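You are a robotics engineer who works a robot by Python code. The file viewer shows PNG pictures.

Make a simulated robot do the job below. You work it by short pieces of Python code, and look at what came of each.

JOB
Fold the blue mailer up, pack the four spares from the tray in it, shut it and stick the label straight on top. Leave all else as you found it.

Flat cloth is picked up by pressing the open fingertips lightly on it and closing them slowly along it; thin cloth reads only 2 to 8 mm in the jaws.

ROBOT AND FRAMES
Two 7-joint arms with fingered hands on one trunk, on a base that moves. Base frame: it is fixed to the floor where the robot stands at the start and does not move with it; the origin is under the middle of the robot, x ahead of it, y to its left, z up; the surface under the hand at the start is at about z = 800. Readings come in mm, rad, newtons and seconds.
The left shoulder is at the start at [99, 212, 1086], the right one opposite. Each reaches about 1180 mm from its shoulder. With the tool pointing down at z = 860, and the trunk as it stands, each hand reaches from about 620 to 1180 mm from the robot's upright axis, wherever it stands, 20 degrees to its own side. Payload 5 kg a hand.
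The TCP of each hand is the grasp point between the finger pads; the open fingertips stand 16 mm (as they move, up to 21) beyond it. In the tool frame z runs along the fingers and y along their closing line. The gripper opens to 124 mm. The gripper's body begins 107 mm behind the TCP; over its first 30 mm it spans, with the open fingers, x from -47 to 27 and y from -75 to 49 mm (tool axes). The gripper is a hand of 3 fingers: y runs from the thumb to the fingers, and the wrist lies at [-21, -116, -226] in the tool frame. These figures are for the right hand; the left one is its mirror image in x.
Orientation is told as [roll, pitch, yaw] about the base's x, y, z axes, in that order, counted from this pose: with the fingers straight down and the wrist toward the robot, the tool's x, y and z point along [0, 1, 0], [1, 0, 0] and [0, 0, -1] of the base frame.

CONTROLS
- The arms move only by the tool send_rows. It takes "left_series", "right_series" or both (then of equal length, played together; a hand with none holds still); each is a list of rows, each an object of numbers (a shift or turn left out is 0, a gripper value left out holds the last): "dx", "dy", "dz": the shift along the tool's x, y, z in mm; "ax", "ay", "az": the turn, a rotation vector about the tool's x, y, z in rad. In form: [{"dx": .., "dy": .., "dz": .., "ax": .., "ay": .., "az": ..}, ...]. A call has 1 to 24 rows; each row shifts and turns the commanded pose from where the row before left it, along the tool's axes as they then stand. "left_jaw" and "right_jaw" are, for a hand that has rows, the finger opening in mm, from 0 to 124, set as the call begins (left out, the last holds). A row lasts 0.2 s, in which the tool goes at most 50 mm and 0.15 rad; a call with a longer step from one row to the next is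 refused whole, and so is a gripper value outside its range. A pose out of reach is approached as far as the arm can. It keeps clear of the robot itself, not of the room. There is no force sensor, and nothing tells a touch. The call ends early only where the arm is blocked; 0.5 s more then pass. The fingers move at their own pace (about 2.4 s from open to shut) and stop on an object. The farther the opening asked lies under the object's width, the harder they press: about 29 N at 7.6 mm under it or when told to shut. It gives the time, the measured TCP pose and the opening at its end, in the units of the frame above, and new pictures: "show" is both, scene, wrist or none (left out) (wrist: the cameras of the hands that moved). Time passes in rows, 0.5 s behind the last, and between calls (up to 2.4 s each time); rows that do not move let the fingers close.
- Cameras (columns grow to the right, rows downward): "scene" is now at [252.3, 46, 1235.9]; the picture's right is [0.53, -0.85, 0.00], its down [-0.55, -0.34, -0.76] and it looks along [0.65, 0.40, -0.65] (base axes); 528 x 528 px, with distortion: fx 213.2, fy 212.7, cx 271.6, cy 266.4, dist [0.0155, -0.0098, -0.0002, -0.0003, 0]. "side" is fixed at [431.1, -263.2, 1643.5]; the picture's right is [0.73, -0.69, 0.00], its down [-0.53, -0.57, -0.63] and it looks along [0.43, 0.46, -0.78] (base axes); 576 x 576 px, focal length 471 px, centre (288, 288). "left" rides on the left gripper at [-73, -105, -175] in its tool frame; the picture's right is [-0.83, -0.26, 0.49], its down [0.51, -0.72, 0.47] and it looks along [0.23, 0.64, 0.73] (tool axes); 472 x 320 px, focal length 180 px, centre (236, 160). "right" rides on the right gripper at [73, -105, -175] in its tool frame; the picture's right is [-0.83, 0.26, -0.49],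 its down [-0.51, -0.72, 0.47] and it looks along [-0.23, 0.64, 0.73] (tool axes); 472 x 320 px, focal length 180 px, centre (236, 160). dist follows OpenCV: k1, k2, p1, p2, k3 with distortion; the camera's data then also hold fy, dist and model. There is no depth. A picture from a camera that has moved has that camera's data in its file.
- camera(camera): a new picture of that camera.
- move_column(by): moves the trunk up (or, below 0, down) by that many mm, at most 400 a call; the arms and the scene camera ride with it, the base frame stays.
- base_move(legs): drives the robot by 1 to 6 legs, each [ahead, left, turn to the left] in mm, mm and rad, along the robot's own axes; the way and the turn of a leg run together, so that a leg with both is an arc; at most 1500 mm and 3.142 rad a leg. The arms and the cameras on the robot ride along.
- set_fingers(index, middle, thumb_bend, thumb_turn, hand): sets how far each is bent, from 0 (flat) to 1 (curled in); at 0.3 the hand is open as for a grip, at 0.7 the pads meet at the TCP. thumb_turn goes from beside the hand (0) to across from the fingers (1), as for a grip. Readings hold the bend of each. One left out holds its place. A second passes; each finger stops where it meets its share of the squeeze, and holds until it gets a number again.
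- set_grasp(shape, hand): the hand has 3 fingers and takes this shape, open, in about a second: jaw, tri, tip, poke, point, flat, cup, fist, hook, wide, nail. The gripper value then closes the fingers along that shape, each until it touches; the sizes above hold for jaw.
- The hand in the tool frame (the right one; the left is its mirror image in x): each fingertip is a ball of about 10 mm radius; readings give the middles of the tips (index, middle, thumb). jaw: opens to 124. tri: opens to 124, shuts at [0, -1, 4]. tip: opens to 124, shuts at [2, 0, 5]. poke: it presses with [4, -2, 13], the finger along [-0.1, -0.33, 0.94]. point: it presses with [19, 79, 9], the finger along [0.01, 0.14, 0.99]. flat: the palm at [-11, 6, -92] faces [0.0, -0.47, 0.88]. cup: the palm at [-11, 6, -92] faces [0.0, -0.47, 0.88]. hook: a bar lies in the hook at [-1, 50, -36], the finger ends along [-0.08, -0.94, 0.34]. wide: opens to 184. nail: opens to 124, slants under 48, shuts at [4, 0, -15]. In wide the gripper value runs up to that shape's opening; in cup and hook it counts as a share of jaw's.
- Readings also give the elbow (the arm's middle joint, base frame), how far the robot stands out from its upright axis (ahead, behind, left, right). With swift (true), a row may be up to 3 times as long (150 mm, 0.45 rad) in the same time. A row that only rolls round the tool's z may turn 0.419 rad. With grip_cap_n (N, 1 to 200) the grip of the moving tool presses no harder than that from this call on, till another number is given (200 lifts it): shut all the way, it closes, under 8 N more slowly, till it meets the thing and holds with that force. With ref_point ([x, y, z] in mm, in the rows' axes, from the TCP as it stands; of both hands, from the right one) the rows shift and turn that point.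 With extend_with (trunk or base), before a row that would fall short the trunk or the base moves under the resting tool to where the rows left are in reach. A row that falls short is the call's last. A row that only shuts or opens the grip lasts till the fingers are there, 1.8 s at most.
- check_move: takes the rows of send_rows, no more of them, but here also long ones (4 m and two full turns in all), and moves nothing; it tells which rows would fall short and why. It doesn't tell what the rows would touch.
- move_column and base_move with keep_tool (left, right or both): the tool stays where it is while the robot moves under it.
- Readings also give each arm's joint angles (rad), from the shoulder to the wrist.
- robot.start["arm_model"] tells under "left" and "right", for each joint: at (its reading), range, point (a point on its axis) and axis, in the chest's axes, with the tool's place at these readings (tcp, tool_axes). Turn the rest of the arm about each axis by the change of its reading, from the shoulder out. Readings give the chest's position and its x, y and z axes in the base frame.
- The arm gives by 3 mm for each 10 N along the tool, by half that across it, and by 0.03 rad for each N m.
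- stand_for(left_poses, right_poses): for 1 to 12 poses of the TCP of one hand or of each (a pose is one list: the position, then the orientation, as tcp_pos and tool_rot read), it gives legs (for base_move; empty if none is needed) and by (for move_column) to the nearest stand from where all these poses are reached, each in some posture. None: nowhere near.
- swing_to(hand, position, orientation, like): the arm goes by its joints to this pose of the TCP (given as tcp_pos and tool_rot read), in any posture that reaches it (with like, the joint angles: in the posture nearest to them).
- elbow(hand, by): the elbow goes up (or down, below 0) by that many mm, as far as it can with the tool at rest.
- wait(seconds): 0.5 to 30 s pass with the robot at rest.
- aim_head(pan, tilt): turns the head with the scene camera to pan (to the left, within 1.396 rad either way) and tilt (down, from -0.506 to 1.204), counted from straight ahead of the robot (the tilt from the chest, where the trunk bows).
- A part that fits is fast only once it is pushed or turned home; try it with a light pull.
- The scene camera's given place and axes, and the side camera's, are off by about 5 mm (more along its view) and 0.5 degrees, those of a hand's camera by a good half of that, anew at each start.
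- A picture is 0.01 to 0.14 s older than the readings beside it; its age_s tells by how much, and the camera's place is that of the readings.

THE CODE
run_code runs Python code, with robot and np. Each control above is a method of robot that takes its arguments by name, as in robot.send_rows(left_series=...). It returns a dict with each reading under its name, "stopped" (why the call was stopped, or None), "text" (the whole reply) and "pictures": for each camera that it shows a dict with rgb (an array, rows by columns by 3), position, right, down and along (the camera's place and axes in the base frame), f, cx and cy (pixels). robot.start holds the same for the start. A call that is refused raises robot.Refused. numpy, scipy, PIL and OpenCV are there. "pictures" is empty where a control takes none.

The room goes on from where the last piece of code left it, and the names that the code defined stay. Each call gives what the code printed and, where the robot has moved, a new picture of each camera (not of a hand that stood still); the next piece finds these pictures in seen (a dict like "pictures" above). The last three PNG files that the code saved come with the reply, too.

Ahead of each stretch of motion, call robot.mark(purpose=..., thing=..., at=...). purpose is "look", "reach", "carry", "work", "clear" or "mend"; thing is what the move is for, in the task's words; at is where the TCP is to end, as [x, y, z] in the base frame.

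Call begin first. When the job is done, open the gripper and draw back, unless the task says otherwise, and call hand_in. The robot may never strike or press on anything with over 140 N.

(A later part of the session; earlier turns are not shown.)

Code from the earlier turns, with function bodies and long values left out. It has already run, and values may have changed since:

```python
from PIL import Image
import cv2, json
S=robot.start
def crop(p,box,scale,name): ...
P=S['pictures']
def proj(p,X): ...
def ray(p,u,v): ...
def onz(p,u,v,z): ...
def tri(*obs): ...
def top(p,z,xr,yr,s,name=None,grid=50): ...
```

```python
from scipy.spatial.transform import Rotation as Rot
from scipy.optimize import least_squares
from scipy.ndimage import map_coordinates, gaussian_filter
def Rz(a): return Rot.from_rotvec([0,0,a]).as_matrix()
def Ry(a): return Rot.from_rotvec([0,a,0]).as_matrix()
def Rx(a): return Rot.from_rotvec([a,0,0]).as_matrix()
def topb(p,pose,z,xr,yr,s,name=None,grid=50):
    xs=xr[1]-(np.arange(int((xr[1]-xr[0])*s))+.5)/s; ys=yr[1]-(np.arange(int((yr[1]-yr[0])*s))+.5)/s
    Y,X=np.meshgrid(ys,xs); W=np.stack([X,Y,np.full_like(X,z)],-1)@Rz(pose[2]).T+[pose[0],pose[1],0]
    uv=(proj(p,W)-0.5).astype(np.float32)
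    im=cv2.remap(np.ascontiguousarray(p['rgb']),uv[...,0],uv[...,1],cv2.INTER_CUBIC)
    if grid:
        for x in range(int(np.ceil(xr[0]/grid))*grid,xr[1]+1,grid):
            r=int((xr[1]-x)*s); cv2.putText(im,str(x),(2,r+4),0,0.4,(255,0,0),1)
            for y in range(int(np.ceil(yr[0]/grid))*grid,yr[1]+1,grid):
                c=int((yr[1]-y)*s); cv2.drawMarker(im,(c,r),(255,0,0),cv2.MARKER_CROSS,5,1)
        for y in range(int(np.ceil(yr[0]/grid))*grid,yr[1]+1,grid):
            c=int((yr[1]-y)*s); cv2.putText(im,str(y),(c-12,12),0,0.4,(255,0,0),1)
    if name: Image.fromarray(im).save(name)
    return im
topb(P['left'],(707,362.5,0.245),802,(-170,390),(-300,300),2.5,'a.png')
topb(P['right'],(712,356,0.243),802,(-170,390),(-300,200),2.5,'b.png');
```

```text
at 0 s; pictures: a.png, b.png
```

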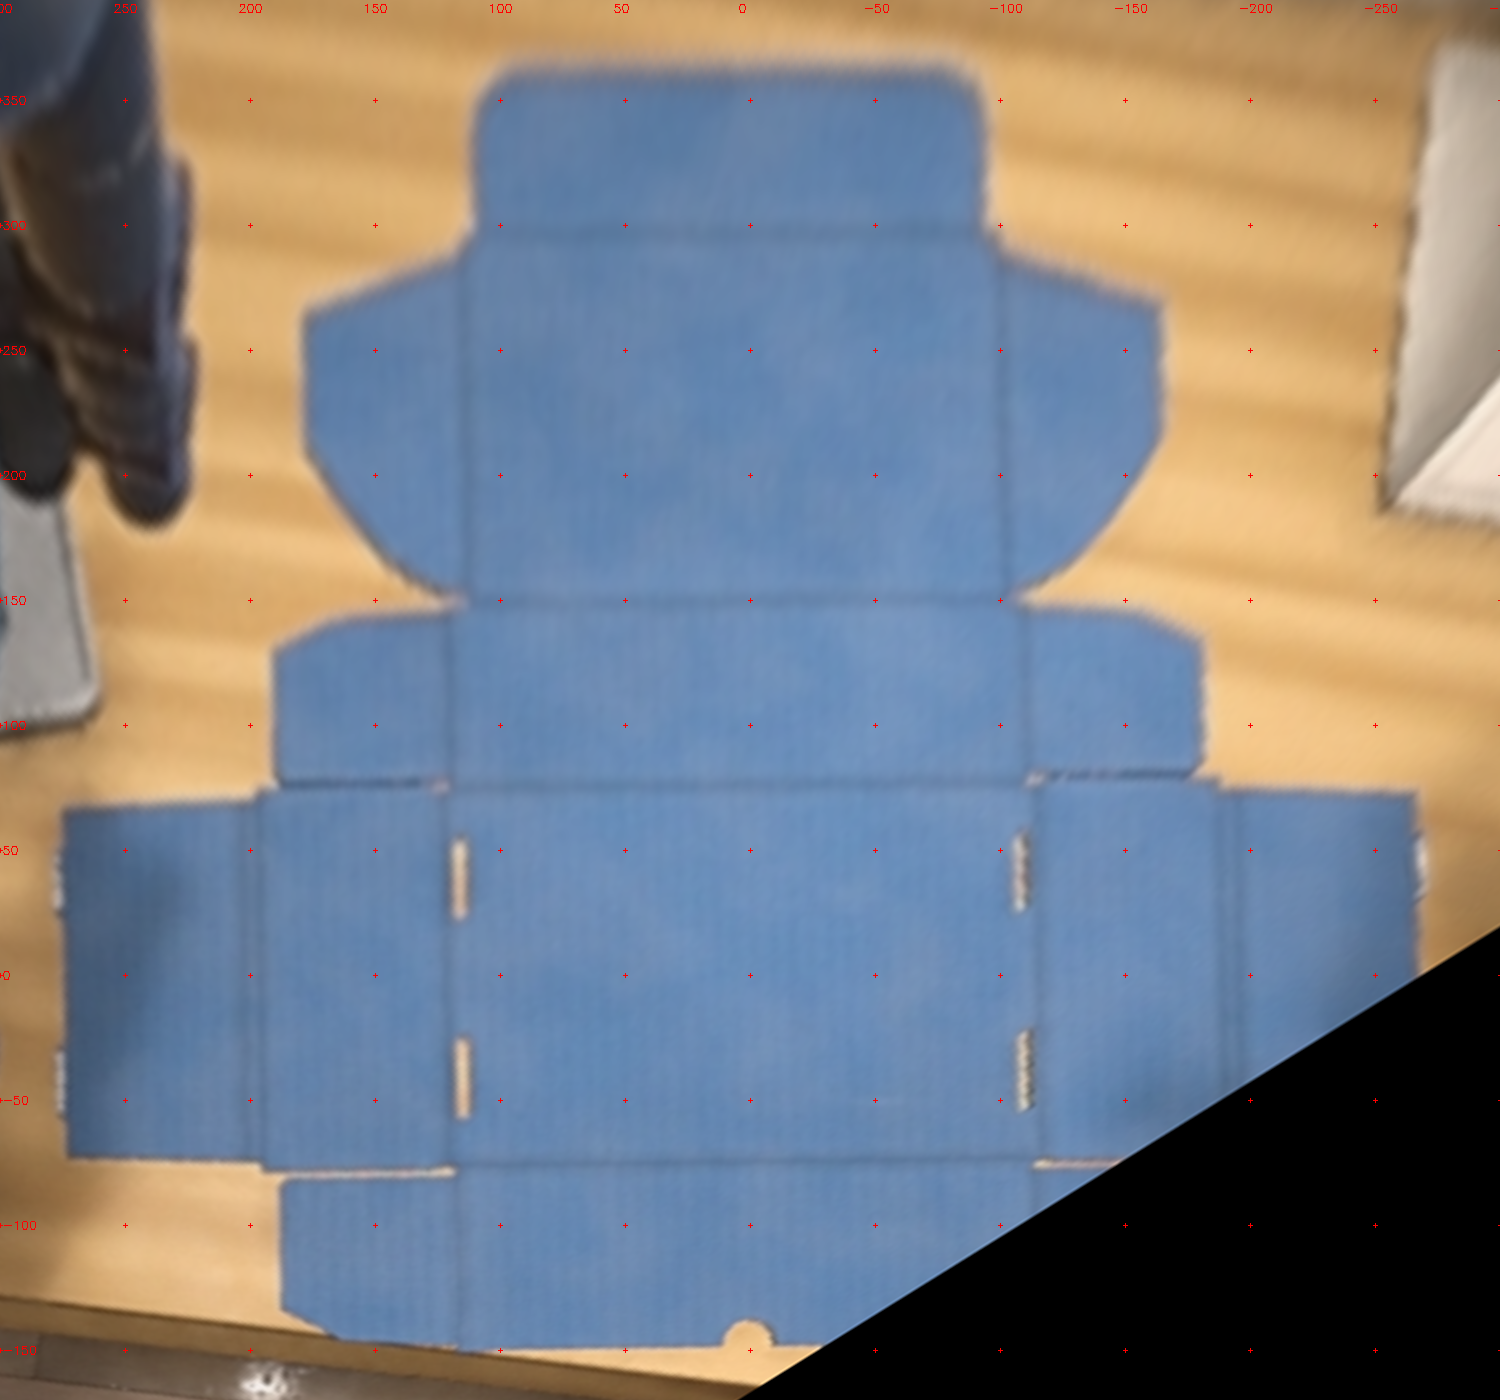

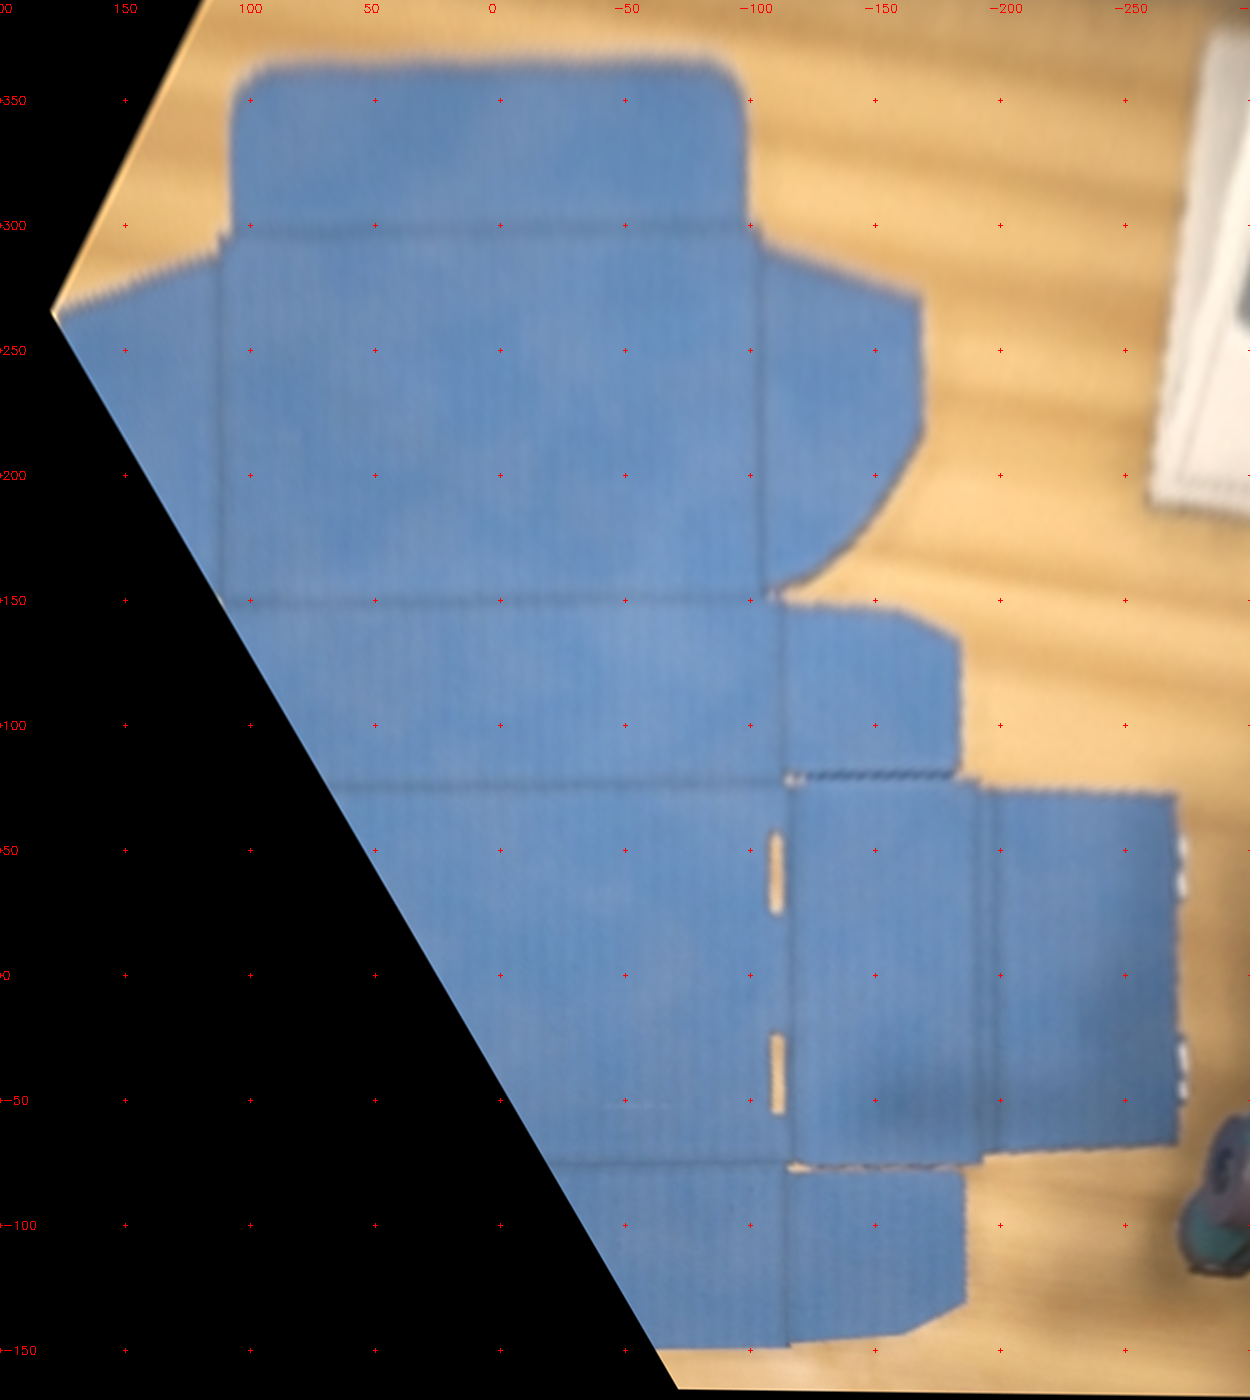

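```python
ZT=800.0
def T4(R=np.eye(3),t=(0,0,0)):
    M=np.eye(4);M[:3,:3]=R;M[:3,3]=t;return M
def hinge(pt,axis,deg):
    R=Rot.from_rotvec(np.array(axis,float)*np.radians(deg)).as_matrix(); pt=np.array(pt,float)
    return T4(R,pt-R@pt)
def app(M,X): return np.asarray(X,float)@M[:3,:3].T+M[:3,3]
# flat polygons; name:(parent,hinge point,axis,poly)
PAN={}
PAN['base']=(None,None,None,[(-75.5,118),(75.5,118),(75.5,-118),(-75.5,-118)])
PAN['F']=('base',(-75.5,0,0),(0,1,0),[(-75.5,115),(-149.5,115),(-149.5,-115),(-75.5,-115)])
PAN['B']=('base',(75.5,0,0),(0,-1,0),[(75.5,115),(150,115),(150,-115),(75.5,-115)])
PAN['lid']=('B',(150,0,0),(0,-1,0),[(150,108),(298,108),(298,-108),(150,-108)])
PAN['tuck']=('lid',(298,0,0),(0,-1,0),[(298,103),(348,103),(360,98),(365,86),(365,-86),(360,-98),(348,-103),(298,-103)])
for n,s in (('L',1),('R',-1)):
    PAN['eF'+n]=('F',(0,115*s,0),(s,0,0),[(-79,115*s),(-80,186*s),(-131,186*s),(-144,162*s),(-147,115*s)])
    PAN['eB'+n]=('B',(0,115*s,0),(s,0,0),[(79,115*s),(80,186*s),(131,186*s),(144,162*s),(147,115*s)])
    PAN['d'+n]=('lid',(0,108*s,0),(s,0,0),[(152,108*s),(157,122*s),(172,141*s),(213,172*s),(268,172*s),(289,108*s)])
    PAN['o'+n]=('base',(0,118*s,0),(s,0,0),[(-76,118*s),(-76,193*s),(76,193*s),(76,118*s)])
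    PAN['s'+n]=('o'+n,(0,193*s,0),(s,0,0),[(-72.5,193*s),(-72.5,200*s),(72.5,200*s),(72.5,193*s)])
    PAN['i'+n]=('s'+n,(0,200*s,0),(s,0,0),[(-72.5,200*s),(-69.5,272*s),(69.5,272*s),(72.5,200*s)])
def frames(st):
    Fm={'base':T4(Rz(st['yaw'])@Ry(st.get('pitch',0))@Rx(st.get('roll',0)),(st['x'],st['y'],st.get('z',ZT+2)))}
    for k,(par,pt,ax,poly) in PAN.items():
        if par: Fm[k]=Fm[par]@hinge(pt,ax,st.get(k,0))
    return Fm
def polys(st):
    Fm=frames(st); return {k:app(Fm[k],[(x,y,0) for x,y in PAN[k][3]]) for k in PAN}
# edge fit on the flat blank
def flat_edges():
    E=[]
    for s in (1,-1):
        for a,b in [((-149.5,20),(-149.5,110)),((365,0),(365,80)),((305,103),(345,103)),((-85,186),(-126,186)),((85,186),(126,186)),((218,172),(263,172)),((-72.2,205),(-69.7,268)),((72.2,205),(69.7,268)),((-20,272),(20,272)),((-146.7,120),(-144.3,158)),((146.7,120),(144.3,158))]:
            E.append(('e',(a[0],a[1]*s),(b[0],b[1]*s)))
        for a,b in [((-75.5,0),(-75.5,108)),((75.5,0),(75.5,108)),((150,0),(150,102)),((298,0),(298,96)),((-18,118),(18,118)),((160,108),(280,108)),((-85,115),(-140,115)),((85,115),(140,115))]:
            E.append(('c',(a[0],a[1]*s),(b[0],b[1]*s)))
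    return E
def camc(p,c):
    q=dict(p); A=np.stack([p['right'],p['down'],p['along']],1)
    A2=A@Rot.from_rotvec(c[3:]).as_matrix()
    q['position']=p['position']+A@c[:3]; q['right'],q['down'],q['along']=A2.T
    return q
def detect(p,pose,rng=6):
    im=p['rgb'].astype(float); out=[]
    M=T4(Rz(pose[2]),(pose[0],pose[1],802))
    for kind,a,b in flat_edges():
        a=np.array([*a,0.]);b=np.array([*b,0.]);L=np.linalg.norm(b-a);d=(b-a)/L;n=np.array([-d[1],d[0],0])
        ns=max(1,int(L/30))
        for i in range(ns):
            ts=np.linspace(i*L/ns,(i+1)*L/ns,25); os_=np.arange(-rng-3,rng+3.01,0.25)
            G=a+ts[:,None,None]*d+os_[None,:,None]*n
            uv=proj(p,app(M,G))-0.5
            if uv.min()<2 or uv[...,0].max()>im.shape[1]-3 or uv[...,1].max()>im.shape[0]-3: continue
            pr=np.stack([map_coordinates(im[...,c],[uv[...,1],uv[...,0]],order=3,prefilter=True) for c in range(3)],-1)
            bl=(pr[...,2]-pr[...,0]); m=pr.mean(0); blm=bl.mean(0)
            if kind=='c':
                if bl.min()<20: continue
                g=gaussian_filter(m.sum(1),2)-gaussian_filter(m.sum(1),14); j=12+np.argmin(g[12:-12])
                if g[j]>-4: continue
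            else:
                e0,e1=bl[:,0],bl[:,-1]
                if not((e0.min()>20 and e1.max()<-40) or (e1.min()>20 and e0.max()<-40)): continue
                g=np.abs(np.gradient(gaussian_filter(blm,2))); j=12+np.argmax(g[12:-12])
            c=a+ts.mean()*d
            out.append((c,n,proj(p,app(M,c+os_[j]*n)),kind,os_[j]))
    return out
init={'left':(707.5,365,0.238),'right':(712.5,358,0.238),'scene':(706,367,0.24),'side':(702,364,0.24)}
DET={k:detect(P[k],init[k]) for k in init}
print({k:len(v) for k,v in DET.items()})
names=list(init)
sig={'left':(3,.005),'right':(3,.005),'scene':(5,.009),'side':(5,.009)}
def res(x,detail=False):
    r=[];M=T4(Rz(x[2]),(x[0],x[1],x[3]));Mi=np.linalg.inv(M);dd={}
    for i,k in enumerate(names):
        c=x[5+6*i:11+6*i];q=camc(P[k],c);rr=[]
        for cc,n,uv,kind,o in DET[k]:
            X=app(Mi,onz(q,uv[0],uv[1],x[3])); rr.append((X-cc*x[4])@n)
        dd[k]=np.array(rr); r+=list(np.array(rr)/1.0); r+=list(c[:3]/sig[k][0]*1.5)+list(c[3:]/sig[k][1]*1.5)
    r.append((x[3]-802)/4); r.append((x[4]-1)/0.02)
    return dd if detail else np.array(r)
x0=np.r_[707,363,.24,802,1,np.zeros(24)]
sol=least_squares(res,x0,loss='soft_l1',x_scale=np.r_[1,1,.003,1,.003,np.tile([1,1,1,.003,.003,.003],4)])
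print(np.round(sol.x[:5],4)); CC={k:sol.x[5+6*i:11+6*i] for i,k in enumerate(names)}
for k in names: print(k,np.round(CC[k],4),np.round(res(sol.x,True)[k].std(),2))
```

```text
{'left': 55, 'right': 44, 'scene': 49, 'side': 46}
[7.101928e+02 3.621048e+02 2.542000e-01 7.993795e+02 1.013900e+00]
left [-1.725e-01 -5.454e-01 -1.536e+00  4.800e-03 -9.000e-04  1.000e-03] 0.44
right [-1.6898e+00  5.0500e-02 -1.1626e+00  1.0000e-03 -3.3000e-03  7.0000e-04] 0.36
scene [ 5.2884e+00 -8.1240e-01  6.4702e+00 -1.0000e-03  3.0000e-03 -1.6000e-03] 0.69
side [ 1.0447e+00  1.4574e+00 -8.5300e-02  1.5000e-03  7.3000e-03 -7.0000e-04] 0.52
at 0 s; pictures: none, as the robot has not moved
```

```python
SC=1.012
for k,(par,pt,ax,poly) in list(PAN.items()):
    PAN[k]=(par,None if pt is None else tuple(np.array(pt)*SC),ax,[(x*SC,y*SC) for x,y in poly])
ST={'x':710.2,'y':362.1,'yaw':0.2542,'z':800.0}
def cam(k,pics=None):
    pics=pics or seen
    return camc(pics[k],CC[k])
def view(p,box=None,scale=3,st=None,pts=None,name=None,only=None,gamma=1.0):
    H,W=p['rgb'].shape[:2]; box=box or (0,0,W,H)
    rgb=p['rgb'] if gamma==1 else (255*(p['rgb']/255.)**gamma).astype(np.uint8)
    im=Image.fromarray(rgb).crop(box); im=np.array(im.resize((int(im.width*scale),int(im.height*scale)),Image.BICUBIC))
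    f=lambda X:((proj(p,X)-box[:2])*scale*16).astype(int)
    if st:
        for k,Q in polys(st).items():
            if only and k not in only: continue
            if ((Q-p['position'])@p['along']).min()<20: continue
            D=np.concatenate([np.linspace(Q[i],Q[(i+1)%len(Q)],6) for i in range(len(Q))])
            cv2.polylines(im,[f(D).astype(np.int32)],True,(255,40,40),1,cv2.LINE_AA,4)
    for X in (pts if pts is not None else []):
        X=np.array(X,float); r=X[3] if len(X)>3 else 0; X=X[:3]
        z=(X-p['position'])@p['along']
        if z<10: continue
        c=f(X); cv2.circle(im,(int(c[0]),int(c[1])),int(max(2,r*p['f']/z*scale)*16),(0,255,0),1,cv2.LINE_AA,4)
    if name: Image.fromarray(im).save(name)
    return im
R0=np.array([[0,1,0],[1,0,0],[0,0,-1.]]).T
def rpy2R(r): return Rot.from_euler('xyz',r).as_matrix()@R0
def R2rpy(R): return Rot.from_matrix(R@R0.T).as_euler('xyz')
def tool(r,h): return T4(rpy2R(r[h+'_tool_rot']),r[h+'_tcp_pos'])
def tips(r,h): return app(tool(r,h),r[h+'_fingertips'])
def tipb(r): return [[*x,10] for h in('left','right') for x in tips(r,h)]
view(cam('side',P),(0,100,576,576),2.5,ST,tipb(S),'a.png')
view(cam('scene',P),(60,60,528,400),3,ST,tipb(S),'b.png')
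view(cam('left',P),None,3,ST,tipb(S),'c.png');
AM=S['arm_model']
def fk(h,q,full=False):
    m=AM[h];M=np.eye(4);pts=[];axs=[];Ms=[]
    for i in range(7):
        pts.append(app(M,m['point'][i]));axs.append(M[:3,:3]@m['axis'][i])
        a=np.array(m['axis'][i]);a=a/np.linalg.norm(a)
        M=M@hinge(m['point'][i],a,np.degrees(q[i]-m['at'][i]));Ms.append(M)
    Tt=M@T4(Rot.from_matrix(np.array(m['tool_axes']).T).as_matrix(),m['tcp'])
    return (Tt,np.array(pts),np.array(axs)) if full else Tt
def chest(r): return T4(Rot.from_matrix(np.array(r['chest axes']).T).as_matrix(),r['chest position'])
for h in('left','right'):
    Tt,pts,axs=fk(h,S[h+'_joint angles'],True);print(np.round(app(chest(S),pts)),np.round((chest(S)@Tt)[:3,3]))
    print(np.round(app(np.linalg.inv(Tt),pts[4:])),np.round(axs[4:]@Tt[:3,:3],2))
```

```text
[[ 100.  129. 1086.]
 [ 100.  212. 1086.]
 [ 106.  346. 1035.]
 [ 148.  665.  934.]
 [ 265.  672. 1022.]
 [ 486.  615. 1216.]
 [ 519.  615. 1172.]] [602. 593. 991.]
[[  78. -337.  -31.]
 [  21. -116. -226.]
 [  21.  -83. -182.]] [[ 0.19 -0.74  0.65]
 [-0.98 -0.15  0.11]
 [-0.   -0.6  -0.8 ]]
[[ 100. -127. 1086.]
 [ 100. -211. 1086.]
 [ 235. -260. 1074.]
 [ 560. -343. 1052.]
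 [ 603. -207. 1086.]
 [ 617.   84. 1158.]
 [ 650.   84. 1114.]] [733. 105. 933.]
[[-312. -130. -153.]
 [ -21. -116. -226.]
 [ -21.  -83. -182.]] [[ 0.97  0.05 -0.24]
 [ 0.19 -0.78  0.59]
 [ 0.    0.6   0.8 ]]
at 0 s; pictures: a.png, b.png, c.png
```

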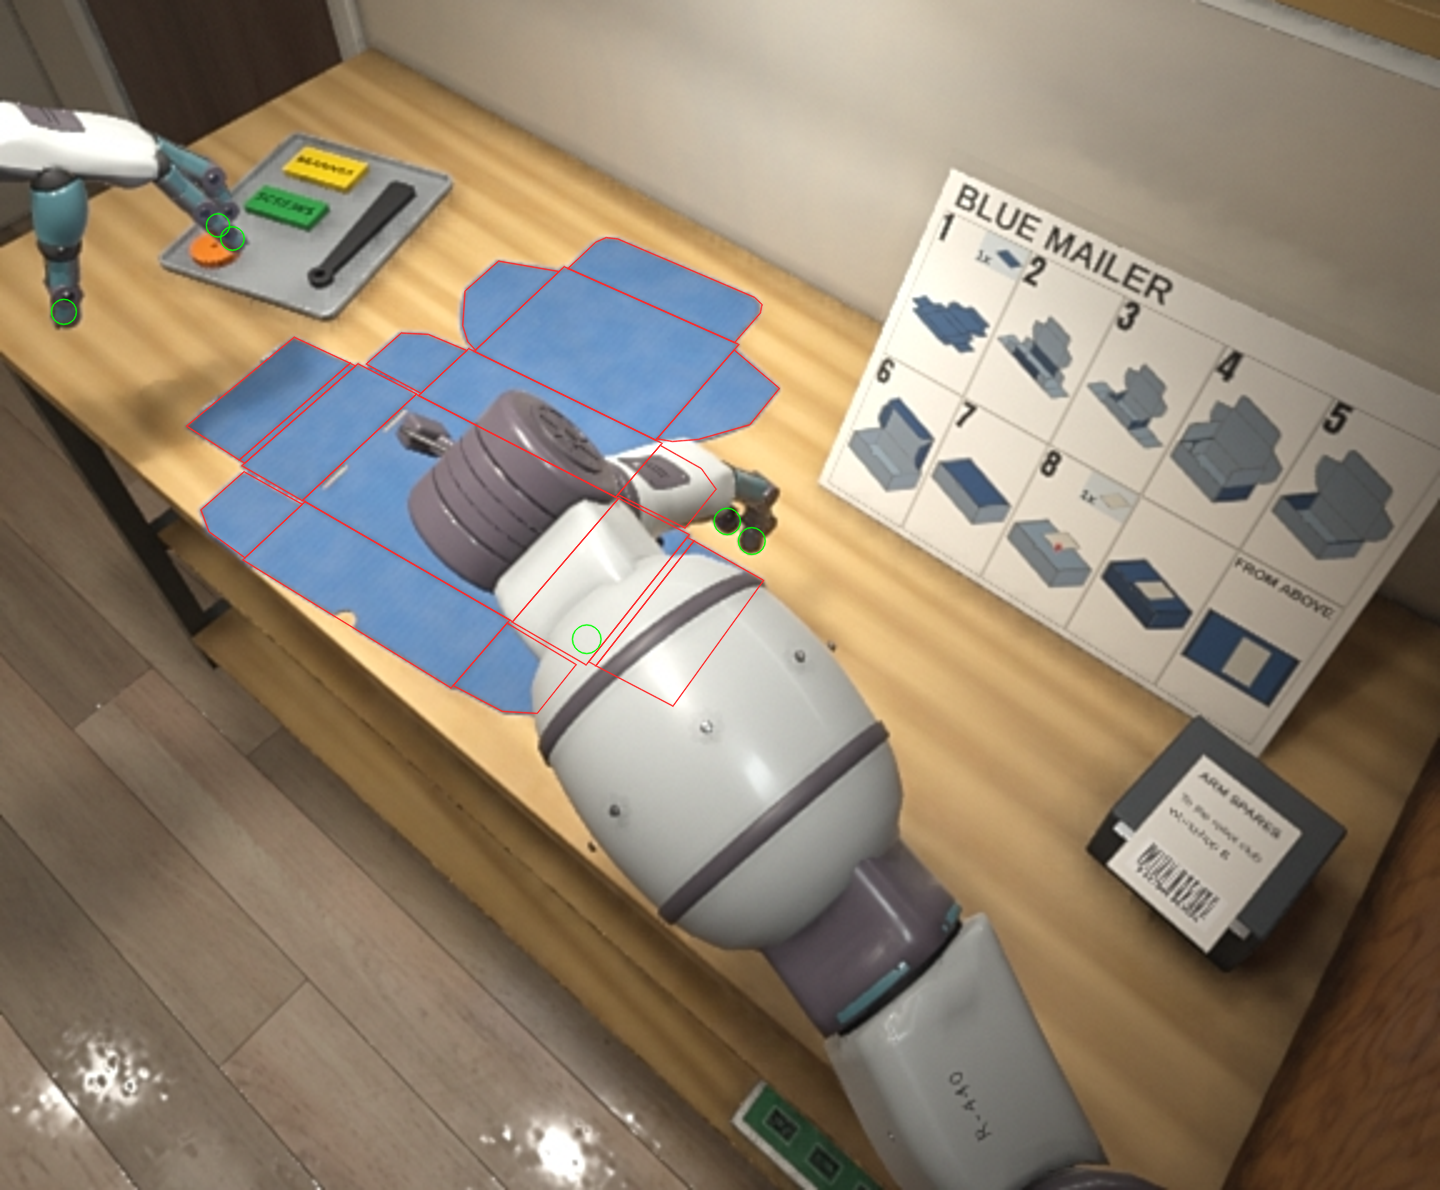

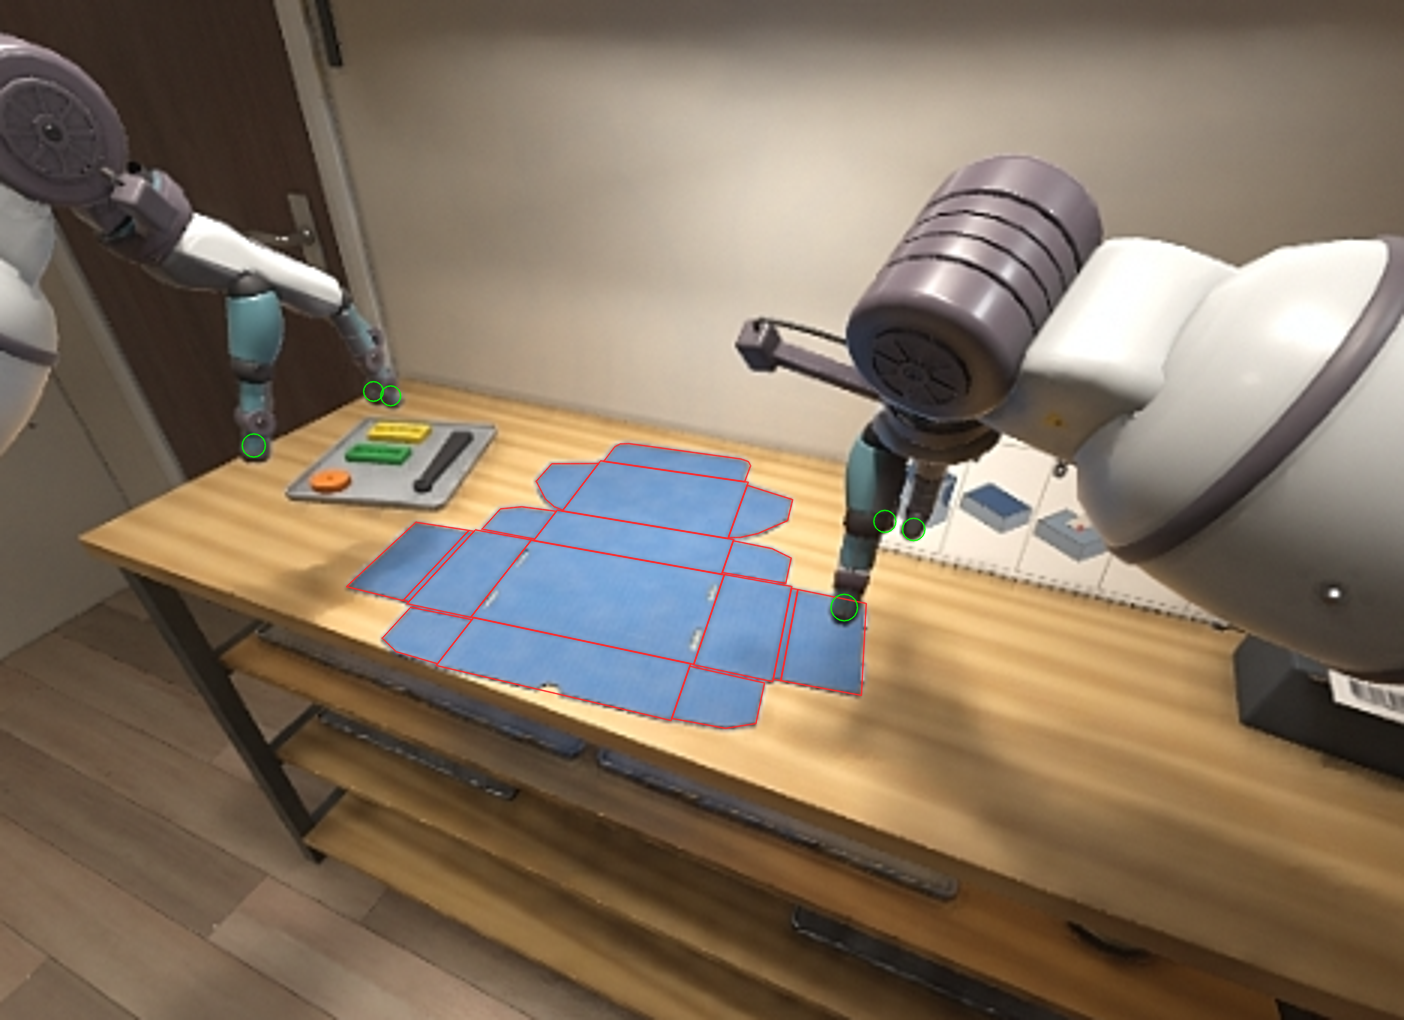

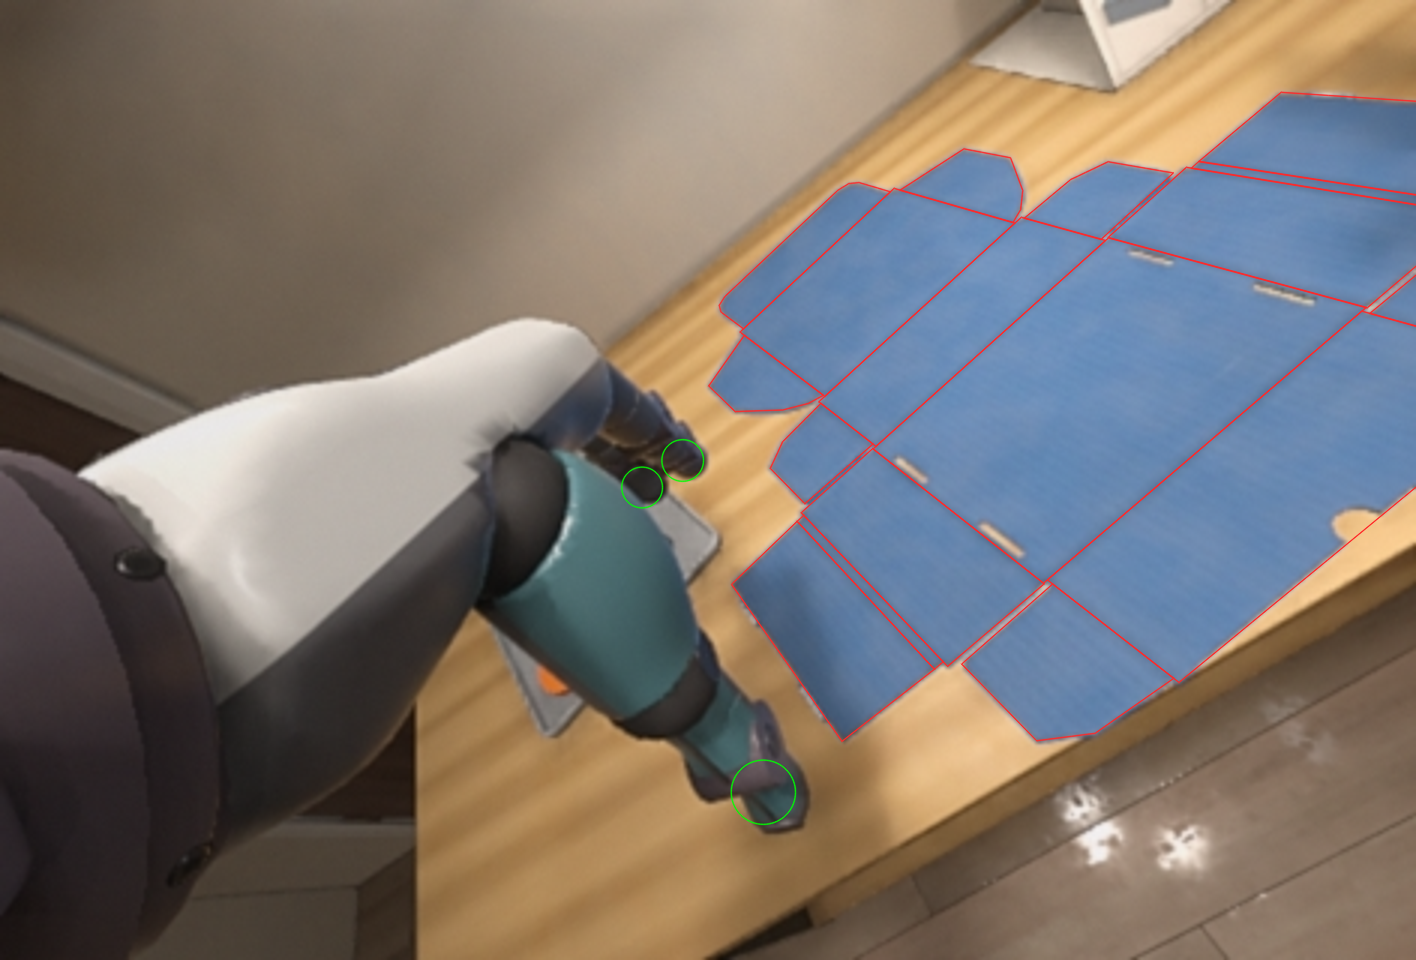

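```python
sd,sc,lf,rt=[cam(k,P) for k in('side','scene','left','right')]
Bi=np.linalg.inv(frames(ST)['base'])
def show(n,X): print(n,np.round(X,1),'box',np.round(app(Bi,X),1))
for n,(u,v) in dict(tblFL=(60+80/3,60+538/3),tblF2=(60+1404/3,60+1000/3)).items(): show(n,onz(sc,u,v,798))
for n,(u,v) in dict(tblBL=(373/2.5,100+50/2.5),tblB2=(890/2.5,100+328/2.5),tblF=(5/2.5,100+358/2.5),tblF2=(858/2.5,100+1075/2.5),tblR=(1240/2.5,100+1150/2.5),cardBL=(821/2.5,100+484/2.5),cardBR=(1257/2.5,100+753/2.5),tray1=(161/2.5,100+262/2.5),tray2=(327/2.5,100+318/2.5),tray3=(452/2.5,100+181/2.5),tray4=(297/2.5,100+135/2.5)).items(): show(n,onz(sd,u,v,800))
X,e=tri((sd,951/2.5,100+169/2.5),(rt,210+500/6,-6)); show('cardTL',X);print(e)
X,e=tri((sd,420+162/7,370+528/7),(sc,60+1330/3,60+675/3)); show('label FL',X);print(e)
show('disp FL bottom',onz(sd,420+104/7,370+487/7,798)); show('disp FL bottom',onz(sc,60+1241/3,60+722/3,798))
view(sc,(60,0,528,140),3,name='a.png'); view(sd,(150,0,576,140),3,name='b.png');
print(robot.check_move(left_series=[dict(dz=100)])['text'])
```

```text
tblFL [468.8 965.1 798. ] box [-82.  644.4  -2. ]
tblF2 [ 636.1 -285.5  798. ] box [-234.6 -608.2   -2. ]
tblBL [1056.6 1037.3  800. ] box [505.1 566.4   0. ]
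tblB2 [1158.5  243.   800. ] box [ 403.9 -228.     0. ]
tblF [485.3 815.  800. ] box [-103.8  494.9   -0. ]
tblF2 [ 621.1 -202.2  800. ] box [-228.1 -523.8    0. ]
tblR [ 763.9 -396.2  800. ] box [-138.7 -747.5    0. ]
cardBL [959.6 151.5 800. ] box [ 188.5 -266.6    0. ]
cardBR [1012.8 -261.5  800. ] box [ 136.1 -679.7    0. ]
tray1 [665.  842.5 800. ] box [ 77.1 476.3   0. ]
tray2 [748.1 647.1 800. ] box [108.4 266.3   0. ]
tray3 [972.9 745.2 800. ] box [350.6 304.8   0. ]
tray4 [889.5 943.  800. ] box [319.7 517.2   0. ]
cardTL [1106.2  171.9 1059.7] box [ 335.4 -283.7  259.7]
[array([0.3, 0.7]), array([-0.1, -1.1])]
label FL [ 818.6 -229.1  887.1] box [ -43.7 -599.5   87.1]
[array([-1.3, -5.7]), array([3.4, 3.3])]
disp FL bottom [ 855.4 -215.9  798. ] box [  -4.8 -595.9   -2. ]
disp FL bottom [ 858.  -215.7  798. ] box [  -2.3 -596.4   -2. ]
every row is in reach
left fingertips at the last pose, as now bent (base frame): [[671.0, 583.0, 886.0], [671.0, 608.0, 885.0], [528.0, 592.0, 888.0]]
at 0 s; pictures: scene, side, a.png, b.png
```

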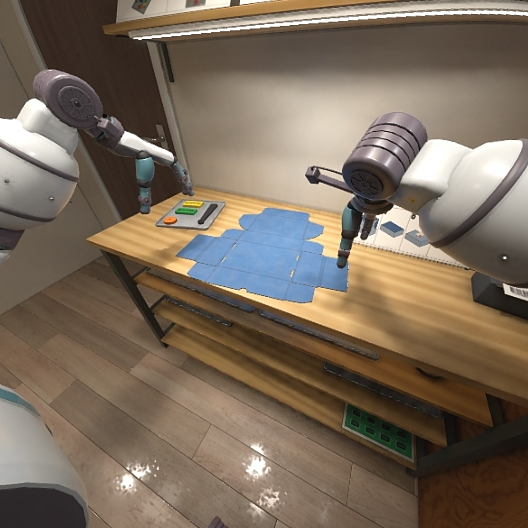

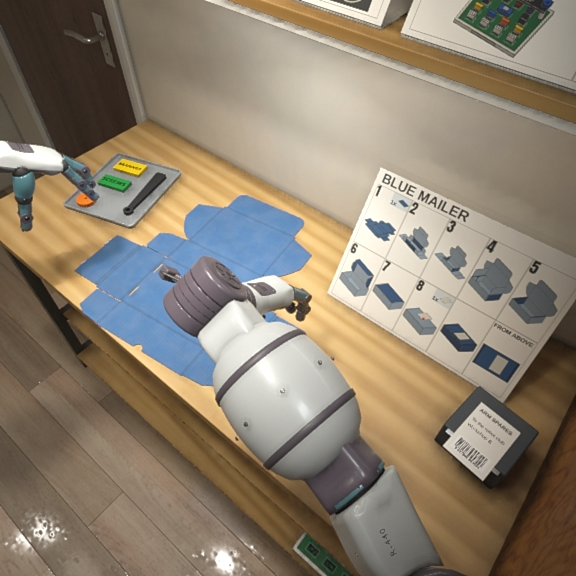

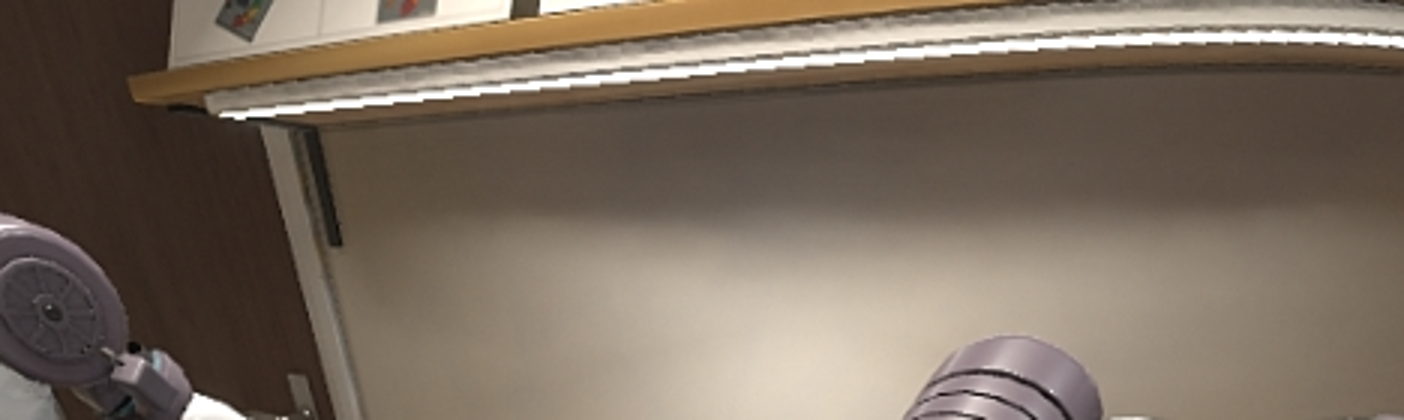

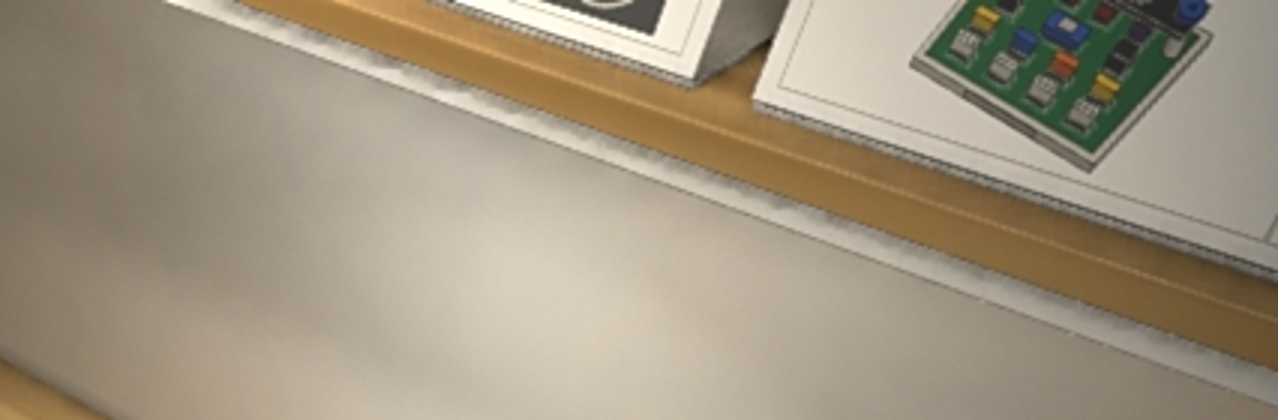

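```python
def ik(h,Tt,q0,iters=60,w=None):
    lo,hi=np.array(AM[h]['range']).T; q=np.array(q0,float)
    for it in range(iters):
        T,pts,axs=fk(h,q,True)
        e=np.r_[(Tt[:3,3]-T[:3,3])/300,Rot.from_matrix(Tt[:3,:3]@T[:3,:3].T).as_rotvec()]
        J=np.r_[np.cross(axs,T[:3,3]-pts).T/300,axs.T]
        Jp=J.T@np.linalg.inv(J@J.T+1e-3*np.eye(6))
        g=np.clip(0.5-(q-lo),0,None)-np.clip(0.5-(hi-q),0,None)
        dq=Jp@e+(np.eye(7)-Jp@J)@g*0.4*(it<iters-10)
        q=np.clip(q+dq*min(1,0.4/max(1e-9,np.abs(dq).max())),lo,hi)
    return q,np.linalg.norm(e),np.minimum(q-lo,hi-q).min()
def BX(st=None):
    st=st or ST; return T4(Rz(st['yaw']),(st['x'],st['y'],ZB))
ZB=797.5   # bench top (estimate)
def ori(yaw=0,pitch=0,roll=0):
    # degrees; pitch>0 tips the fingers forward (thumb low); roll>0 tips the fingers to the left
    return Rz(np.radians(yaw))@Ry(-np.radians(pitch))@Rx(np.radians(roll))@R0
def pose(p,R,ref=(0,0,0),st=None):
    return BX(st)@T4(R,np.array(p,float)-R@np.array(ref,float))
tests=[('right','front',pose((-160,-60,12),ori(0,40),(0,-72,2))),('right','front20',pose((-160,-60,12),ori(0,10),(0,-30,-5))),
('right','far',pose((380,-40,12),ori(0,-10),(5,30,-5))),('right','dustfar',pose((300,-120,12),ori(0,-10),(5,30,-5))),
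('right','side',pose((0,-285,12),ori(90,40),(0,-72,2))),('right','sideflat',pose((0,-285,12),ori(90,10),(0,-30,-5))),('right','pinchside',pose((76,-100,70),ori(0,0,70))),
('right','down',pose((0,-80,20),ori(0))),('right','down90',pose((0,0,15),ori(90))),('left','hold',pose((0,30,15),ori(-90))),('left','tray',pose((250,400,15),ori(10))),('left','tray90',pose((250,400,15),ori(-80)))]
rob0=T4(Rz(0.002),(-2,-2.4,0)); ch_rel=np.linalg.inv(rob0)@chest(S)
for nm,rob in [('now',rob0)]+[(str(X),T4(Rz(ST['yaw']),(*app(BX(),(X,0,0))[:2],0))) for X in(-800,-720)]:
    print(nm); C=rob@ch_rel
    for h,n,Tt in tests:
        q0=np.array([1.4,0.8,-0.5,1.8,-1.6,1.6,-0.8]); 
        if h=='left': q0=q0*[1,1,-1,1,-1,-1,-1]
        q,e,m=ik(h,np.linalg.inv(C)@Tt,q0); el=app(np.linalg.inv(BX())@C,fk(h,q,True)[1][3])
        print('  ',h,n,'err %.3f margin %.2f'%(e,m),np.round(q,2),np.round(el))
```

```text
now
   right front err 0.000 margin 0.14 [ 2.58 -0.15 -2.13  2.09 -2.72  1.63 -0.82] [-281. -414.  445.]
   right front20 err 0.000 margin 0.45 [ 2.3   0.05 -1.82  2.   -2.4   1.48 -1.3 ] [-268. -509.  328.]
   right far err 0.815 margin 0.17 [ 2.06 -0.23 -1.44  0.46 -2.12  1.17 -2.49] [-259. -376.  231.]
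   right dustfar err 0.299 margin 0.00 [ 2.13 -0.4  -1.39  0.03 -1.95  1.08 -2.8 ] [-267. -296.  267.]
   right side err 0.000 margin 0.69 [ 1.58  0.28 -0.76  1.33 -1.13  1.28  2.  ] [-381. -607.   38.]
   right sideflat err 0.000 margin 0.50 [ 1.65  0.23 -0.8   1.37 -1.59  1.51  2.21] [-354. -587.   63.]
   right pinchside err 0.000 margin 0.61 [ 1.5   0.21 -0.9   1.52 -1.98  0.66 -2.13] [-387. -564.    1.]
   right down err 0.000 margin 0.46 [ 2.03  0.06 -1.47  1.61 -2.36  1.47 -1.86] [-274. -514.  211.]
   right down90 err 0.000 margin 0.31 [ 1.92 -0.09 -1.25  1.16 -1.57  1.25  2.46] [-271. -441.  170.]
   left hold err 0.000 margin 0.49 [ 1.3   1.04 -0.44  1.69  1.7  -1.51 -0.9 ] [-347.  354.  110.]
   left tray err 0.000 margin 0.78 [ 1.53  0.92 -0.22  0.92  0.74 -1.23  0.02] [-288.  310.  134.]
   left tray90 err 0.394 margin 0.00 [ 2.17  0.79 -0.41  0.03  0.94 -1.8  -1.93] [-209.  241.  311.]
-800
   right front err 0.156 margin 0.00 [ 2.71  0.42 -2.49  2.4  -2.86  1.59 -0.74] [-294. -383.  479.]
   right front20 err 0.000 margin 0.21 [ 2.17  0.77 -1.73  2.3  -2.53  1.47 -1.5 ] [-331. -518.  273.]
   right far err 0.263 margin 0.00 [ 2.13 -0.14 -1.31  0.03 -1.96  1.06 -2.94] [-229. -110.  266.]
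   right dustfar err 0.000 margin 0.30 [ 2.12  0.23 -1.42  0.64 -1.92  1.15 -2.7 ] [-226. -286.  255.]
   right side err 0.000 margin 0.61 [ 1.51  0.79 -0.65  1.31 -0.84  1.4   1.83] [-410. -534.   86.]
   right sideflat err 0.000 margin 0.49 [ 1.59  0.78 -0.72  1.4  -1.31  1.51  2.02] [-391. -530.  108.]
   right pinchside err 0.000 margin 0.60 [ 1.29  0.63 -0.48  1.62 -1.66  0.78 -2.41] [-432. -477.   -6.]
   right down err 0.000 margin 0.49 [ 1.86  0.68 -1.23  1.9  -2.37  1.49 -2.02] [-325. -484.  167.]
   right down90 err 0.000 margin 0.50 [ 1.67  0.41 -0.82  1.48 -1.7   1.51  2.41] [-299. -377.   82.]
   left hold err 0.000 margin 0.50 [ 1.67  0.46 -0.81  1.5   1.47 -1.51 -0.75] [-305.  402.   85.]
   left tray err 0.000 margin 0.74 [ 1.75  0.49 -0.55  0.95  0.57 -1.27  0.28] [-296.  422.  128.]
   left tray90 err 0.275 margin 0.09 [ 2.11  0.34 -0.61  0.13  1.24 -1.62 -1.66] [-239.  356.  276.]
-720
   right front err 0.117 margin 0.00 [ 2.76  0.27 -2.56  2.51 -2.86  1.77 -0.55] [-206. -318.  509.]
   right front20 err 0.000 margin 0.03 [ 2.35  0.74 -1.94  2.49 -2.53  1.52 -1.27] [-245. -507.  330.]
   right far err 0.000 margin 0.34 [ 2.11  0.1  -1.38  0.55 -1.98  1.17 -2.66] [-140. -223.  253.]
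   right dustfar err 0.000 margin 0.49 [ 1.95  0.42 -1.15  1.13 -2.2   1.36 -2.51] [-179. -375.  190.]
   right side err 0.000 margin 0.72 [ 1.36  0.94 -0.61  1.57 -0.77  1.28  1.86] [-399. -584.   85.]
   right sideflat err 0.000 margin 0.50 [ 1.4   0.87 -0.56  1.66 -1.33  1.51  2.13] [-371. -562.   78.]
   right pinchside err 0.000 margin 0.66 [ 1.15  0.74 -0.46  1.85 -1.72  0.72 -2.26] [-410. -521.  -10.]
   right down err 0.000 margin 0.40 [ 1.92  0.77 -1.34  2.11 -2.35  1.52 -1.86] [-262. -516.  194.]
   right down90 err 0.000 margin 0.45 [ 1.57  0.49 -0.79  1.74 -1.71  1.52  2.56] [-252. -411.   54.]
   left hold err 0.000 margin 0.50 [ 1.57  0.54 -0.79  1.75  1.46 -1.51 -0.61] [-259.  437.   60.]
   left tray err 0.000 margin 0.60 [ 1.57  0.61 -0.48  1.31  0.58 -1.4   0.39] [-273.  475.   79.]
   left tray90 err 0.000 margin 0.26 [ 2.04  0.43 -0.73  0.29  1.44 -1.65 -1.58] [-174.  393.  242.]
at 0 s; pictures: none, as the robot has not moved
```

```python
for u,v in[(0,305),(50,279),(95,255),(5,375)]: print(np.round(onz(sc,u,v,0)))
LAST=S
CMD={h:T4(R0,S[h+'_tcp_pos']) for h in('left','right')}
def upd(r):
    global LAST; LAST=r
    if r.get('stopped'): print('STOPPED:',r['stopped'])
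    return r
def sync(h): CMD[h]=tool(LAST,h)
def interp(A,B,t):
    d=Rot.from_matrix(A[:3,:3].T@B[:3,:3]).as_rotvec()
    return T4(A[:3,:3]@Rot.from_rotvec(d*t).as_matrix(),A[:3,3]+(B[:3,3]-A[:3,3])*t)
def dist(A,B): return np.linalg.norm(B[:3,3]-A[:3,3]),np.linalg.norm(Rot.from_matrix(A[:3,:3].T@B[:3,:3]).as_rotvec())
def path(A,W,mm=40,rad=0.13):
    out=[]
    for B in W:
        d,a=dist(A,B); n=max(1,int(np.ceil(max(d/mm,a/rad)-1e-6)))
        out+=[interp(A,B,(i+1)/n) for i in range(n)]; A=B
    return out
def rows(A,L):
    out=[]
    for B in L:
        D=np.linalg.inv(A)@B; v=Rot.from_matrix(D[:3,:3]).as_rotvec()
        out.append(dict(zip(('dx','dy','dz','ax','ay','az'),[float(x) for x in(*D[:3,3],*v)]))); A=B
    return out
def report(r=None):
    r=r or LAST; Bi=np.linalg.inv(BX())
    for h in('left','right'):
        Tm=tool(r,h); e=Bi[:3,:3]@(Tm[:3,3]-CMD[h][:3,3]); er=Bi[:3,:3]@Rot.from_matrix(Tm[:3,:3]@CMD[h][:3,:3].T).as_rotvec()
        print(h,'tcp',np.round(app(Bi,Tm[:3,3]),1),'err',np.round(e,1),np.round(er,3),'gap',r[h+'_finger_gap'],'q',np.round(r[h+'_joint angles'],2).tolist())
        print('    tips(box)',np.round(app(Bi,tips(r,h)),1).tolist(),'tool',r[h+'_fingertips'],r[h+'_bend'])
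def chk(left=None,right=None):
    kw={h+'_series':rows(CMD[h],L if len(L)<=24 else [L[i] for i in np.linspace(0,len(L)-1,24).round().astype(int)]) for h,L in(('left',left),('right',right)) if L}
    print(robot.check_move(**kw)['text'])
def play(left=None,right=None,lj=None,rj=None,**kw):
    LL={h:list(L) for h,L in(('left',left),('right',right)) if L}
    n=max(len(L) for L in LL.values())
    for h in LL: LL[h]+= [LL[h][-1]]*(n-len(LL[h]))
    nc=int(np.ceil(n/24)); per=int(np.ceil(n/nc))
    for i in range(0,n,per):
        a=dict(kw)
        for h,L in LL.items():
            a[h+'_series']=rows(CMD[h],L[i:i+per]); j=lj if h=='left' else rj
            if j is not None and i==0: a[h+'_jaw']=float(j)
        r=upd(robot.send_rows(**a))
        for h,L in LL.items(): CMD[h]=L[i:i+per][-1]
        if r['stopped']: print(r['text']); break
    return r
def mark(purpose,thing,T): robot.mark(purpose=purpose,thing=thing,at=[float(round(x)) for x in (T[:3,3] if np.ndim(T)==2 else T)])
goal=app(BX(),(-800,0,0))[:2]; th=ST['yaw']-0.002
d=Rz(-0.002)[:2,:2]@(goal-[-2,-2.4])
# arc leg: displacement = V(th) @ [ahead,left]
V=np.array([[np.sin(th),-(1-np.cos(th))],[1-np.cos(th),np.sin(th)]])/th
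leg=np.linalg.solve(V,d); print(goal,leg,th)
```

```text
[  73. 2260.    0.]
[ 392. 2271.    0.]
[ 759. 2302.    0.]
[ -85. 1571.    0.]
[-64.09182587 160.92304211] [-40.82667457 170.36821831] 0.2522
at 0 s; pictures: none, as the robot has not moved
```

```python
robot.mark(purpose='reach',thing='blue mailer',at=[618,447,930])
r=upd(robot.base_move(legs=[[float(leg[0]),float(leg[1]),float(th)]]))
r=upd(robot.aim_head(pan=0.0,tilt=0.62))
print(r['text']); sync('left');sync('right'); report()
```

```text
t: 3.6
left_tcp_pos: [369.3, 886.6, 991.7]
left_tool_rot: [0.0, 0.0, 0.257]
left_finger_gap: 123.5
left_shape: jaw
left_bend: [0.3, 0.3, 0.3, 0.97]
left_fingertips: [[-9.0, 71.1, 3.8], [15.7, 70.9, 4.3], [0.1, -71.8, 2.2]]
left_joint angles: [0.737, 1.201, 0.52, 1.962, 1.26, -1.644, 0.192]
left_elbow: [-88.2, 837.3, 932.8]
right_tcp_pos: [620.2, 447.2, 931.4]
right_tool_rot: [0.0, 0.001, 0.256]
right_finger_gap: 123.7
right_shape: jaw
right_bend: [0.3, 0.3, 0.3, 0.97]
right_fingertips: [[8.8, 71.0, 4.5], [-16.4, 72.3, 5.3], [0.7, -72.3, 2.3]]
right_joint angles: [2.108, 0.351, -1.311, 1.887, -2.241, 1.735, -1.756]
right_elbow: [567.7, -27.5, 1050.8]
trunk travel left (down, up): [-275.0, 288.0]
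robot x, y, heading: [-60.6, 158.9, 0.255]
stands out: [827.0, 297.0, 745.0, 420.0]
chest position: [19.3, 182.0, 1097.2]
chest axes: [[0.7808, 0.2054, -0.59], [-0.2544, 0.9671, 0.0], [0.5706, 0.1501, 0.8074]]
head pan, tilt: [0.0, 0.62]
left tcp [-198.   593.4  194.2] err [0. 0. 0.] [0. 0. 0.] gap 123.5 q [0.74, 1.2, 0.52, 1.96, 1.26, -1.64, 0.19]
    tips(box) [[-126.9, 584.6, 190.4], [-127.2, 609.3, 189.9], [-269.8, 593.3, 192.0]] tool [[-9.0, 71.1, 3.8], [15.7, 70.9, 4.3], [0.1, -71.8, 2.2]] [0.3, 0.3, 0.3, 0.97]
right tcp [-65.7 105.  133.9] err [0. 0. 0.] [0. 0. 0.] gap 123.7 q [2.11, 0.35, -1.31, 1.89, -2.24, 1.74, -1.76]
    tips(box) [[5.3, 113.9, 129.3], [6.6, 88.7, 128.5], [-138.0, 105.6, 131.7]] tool [[8.8, 71.0, 4.5], [-16.4, 72.3, 5.3], [0.7, -72.3, 2.3]] [0.3, 0.3, 0.3, 0.97]
at 4 s; pictures: scene, right, left, side
```

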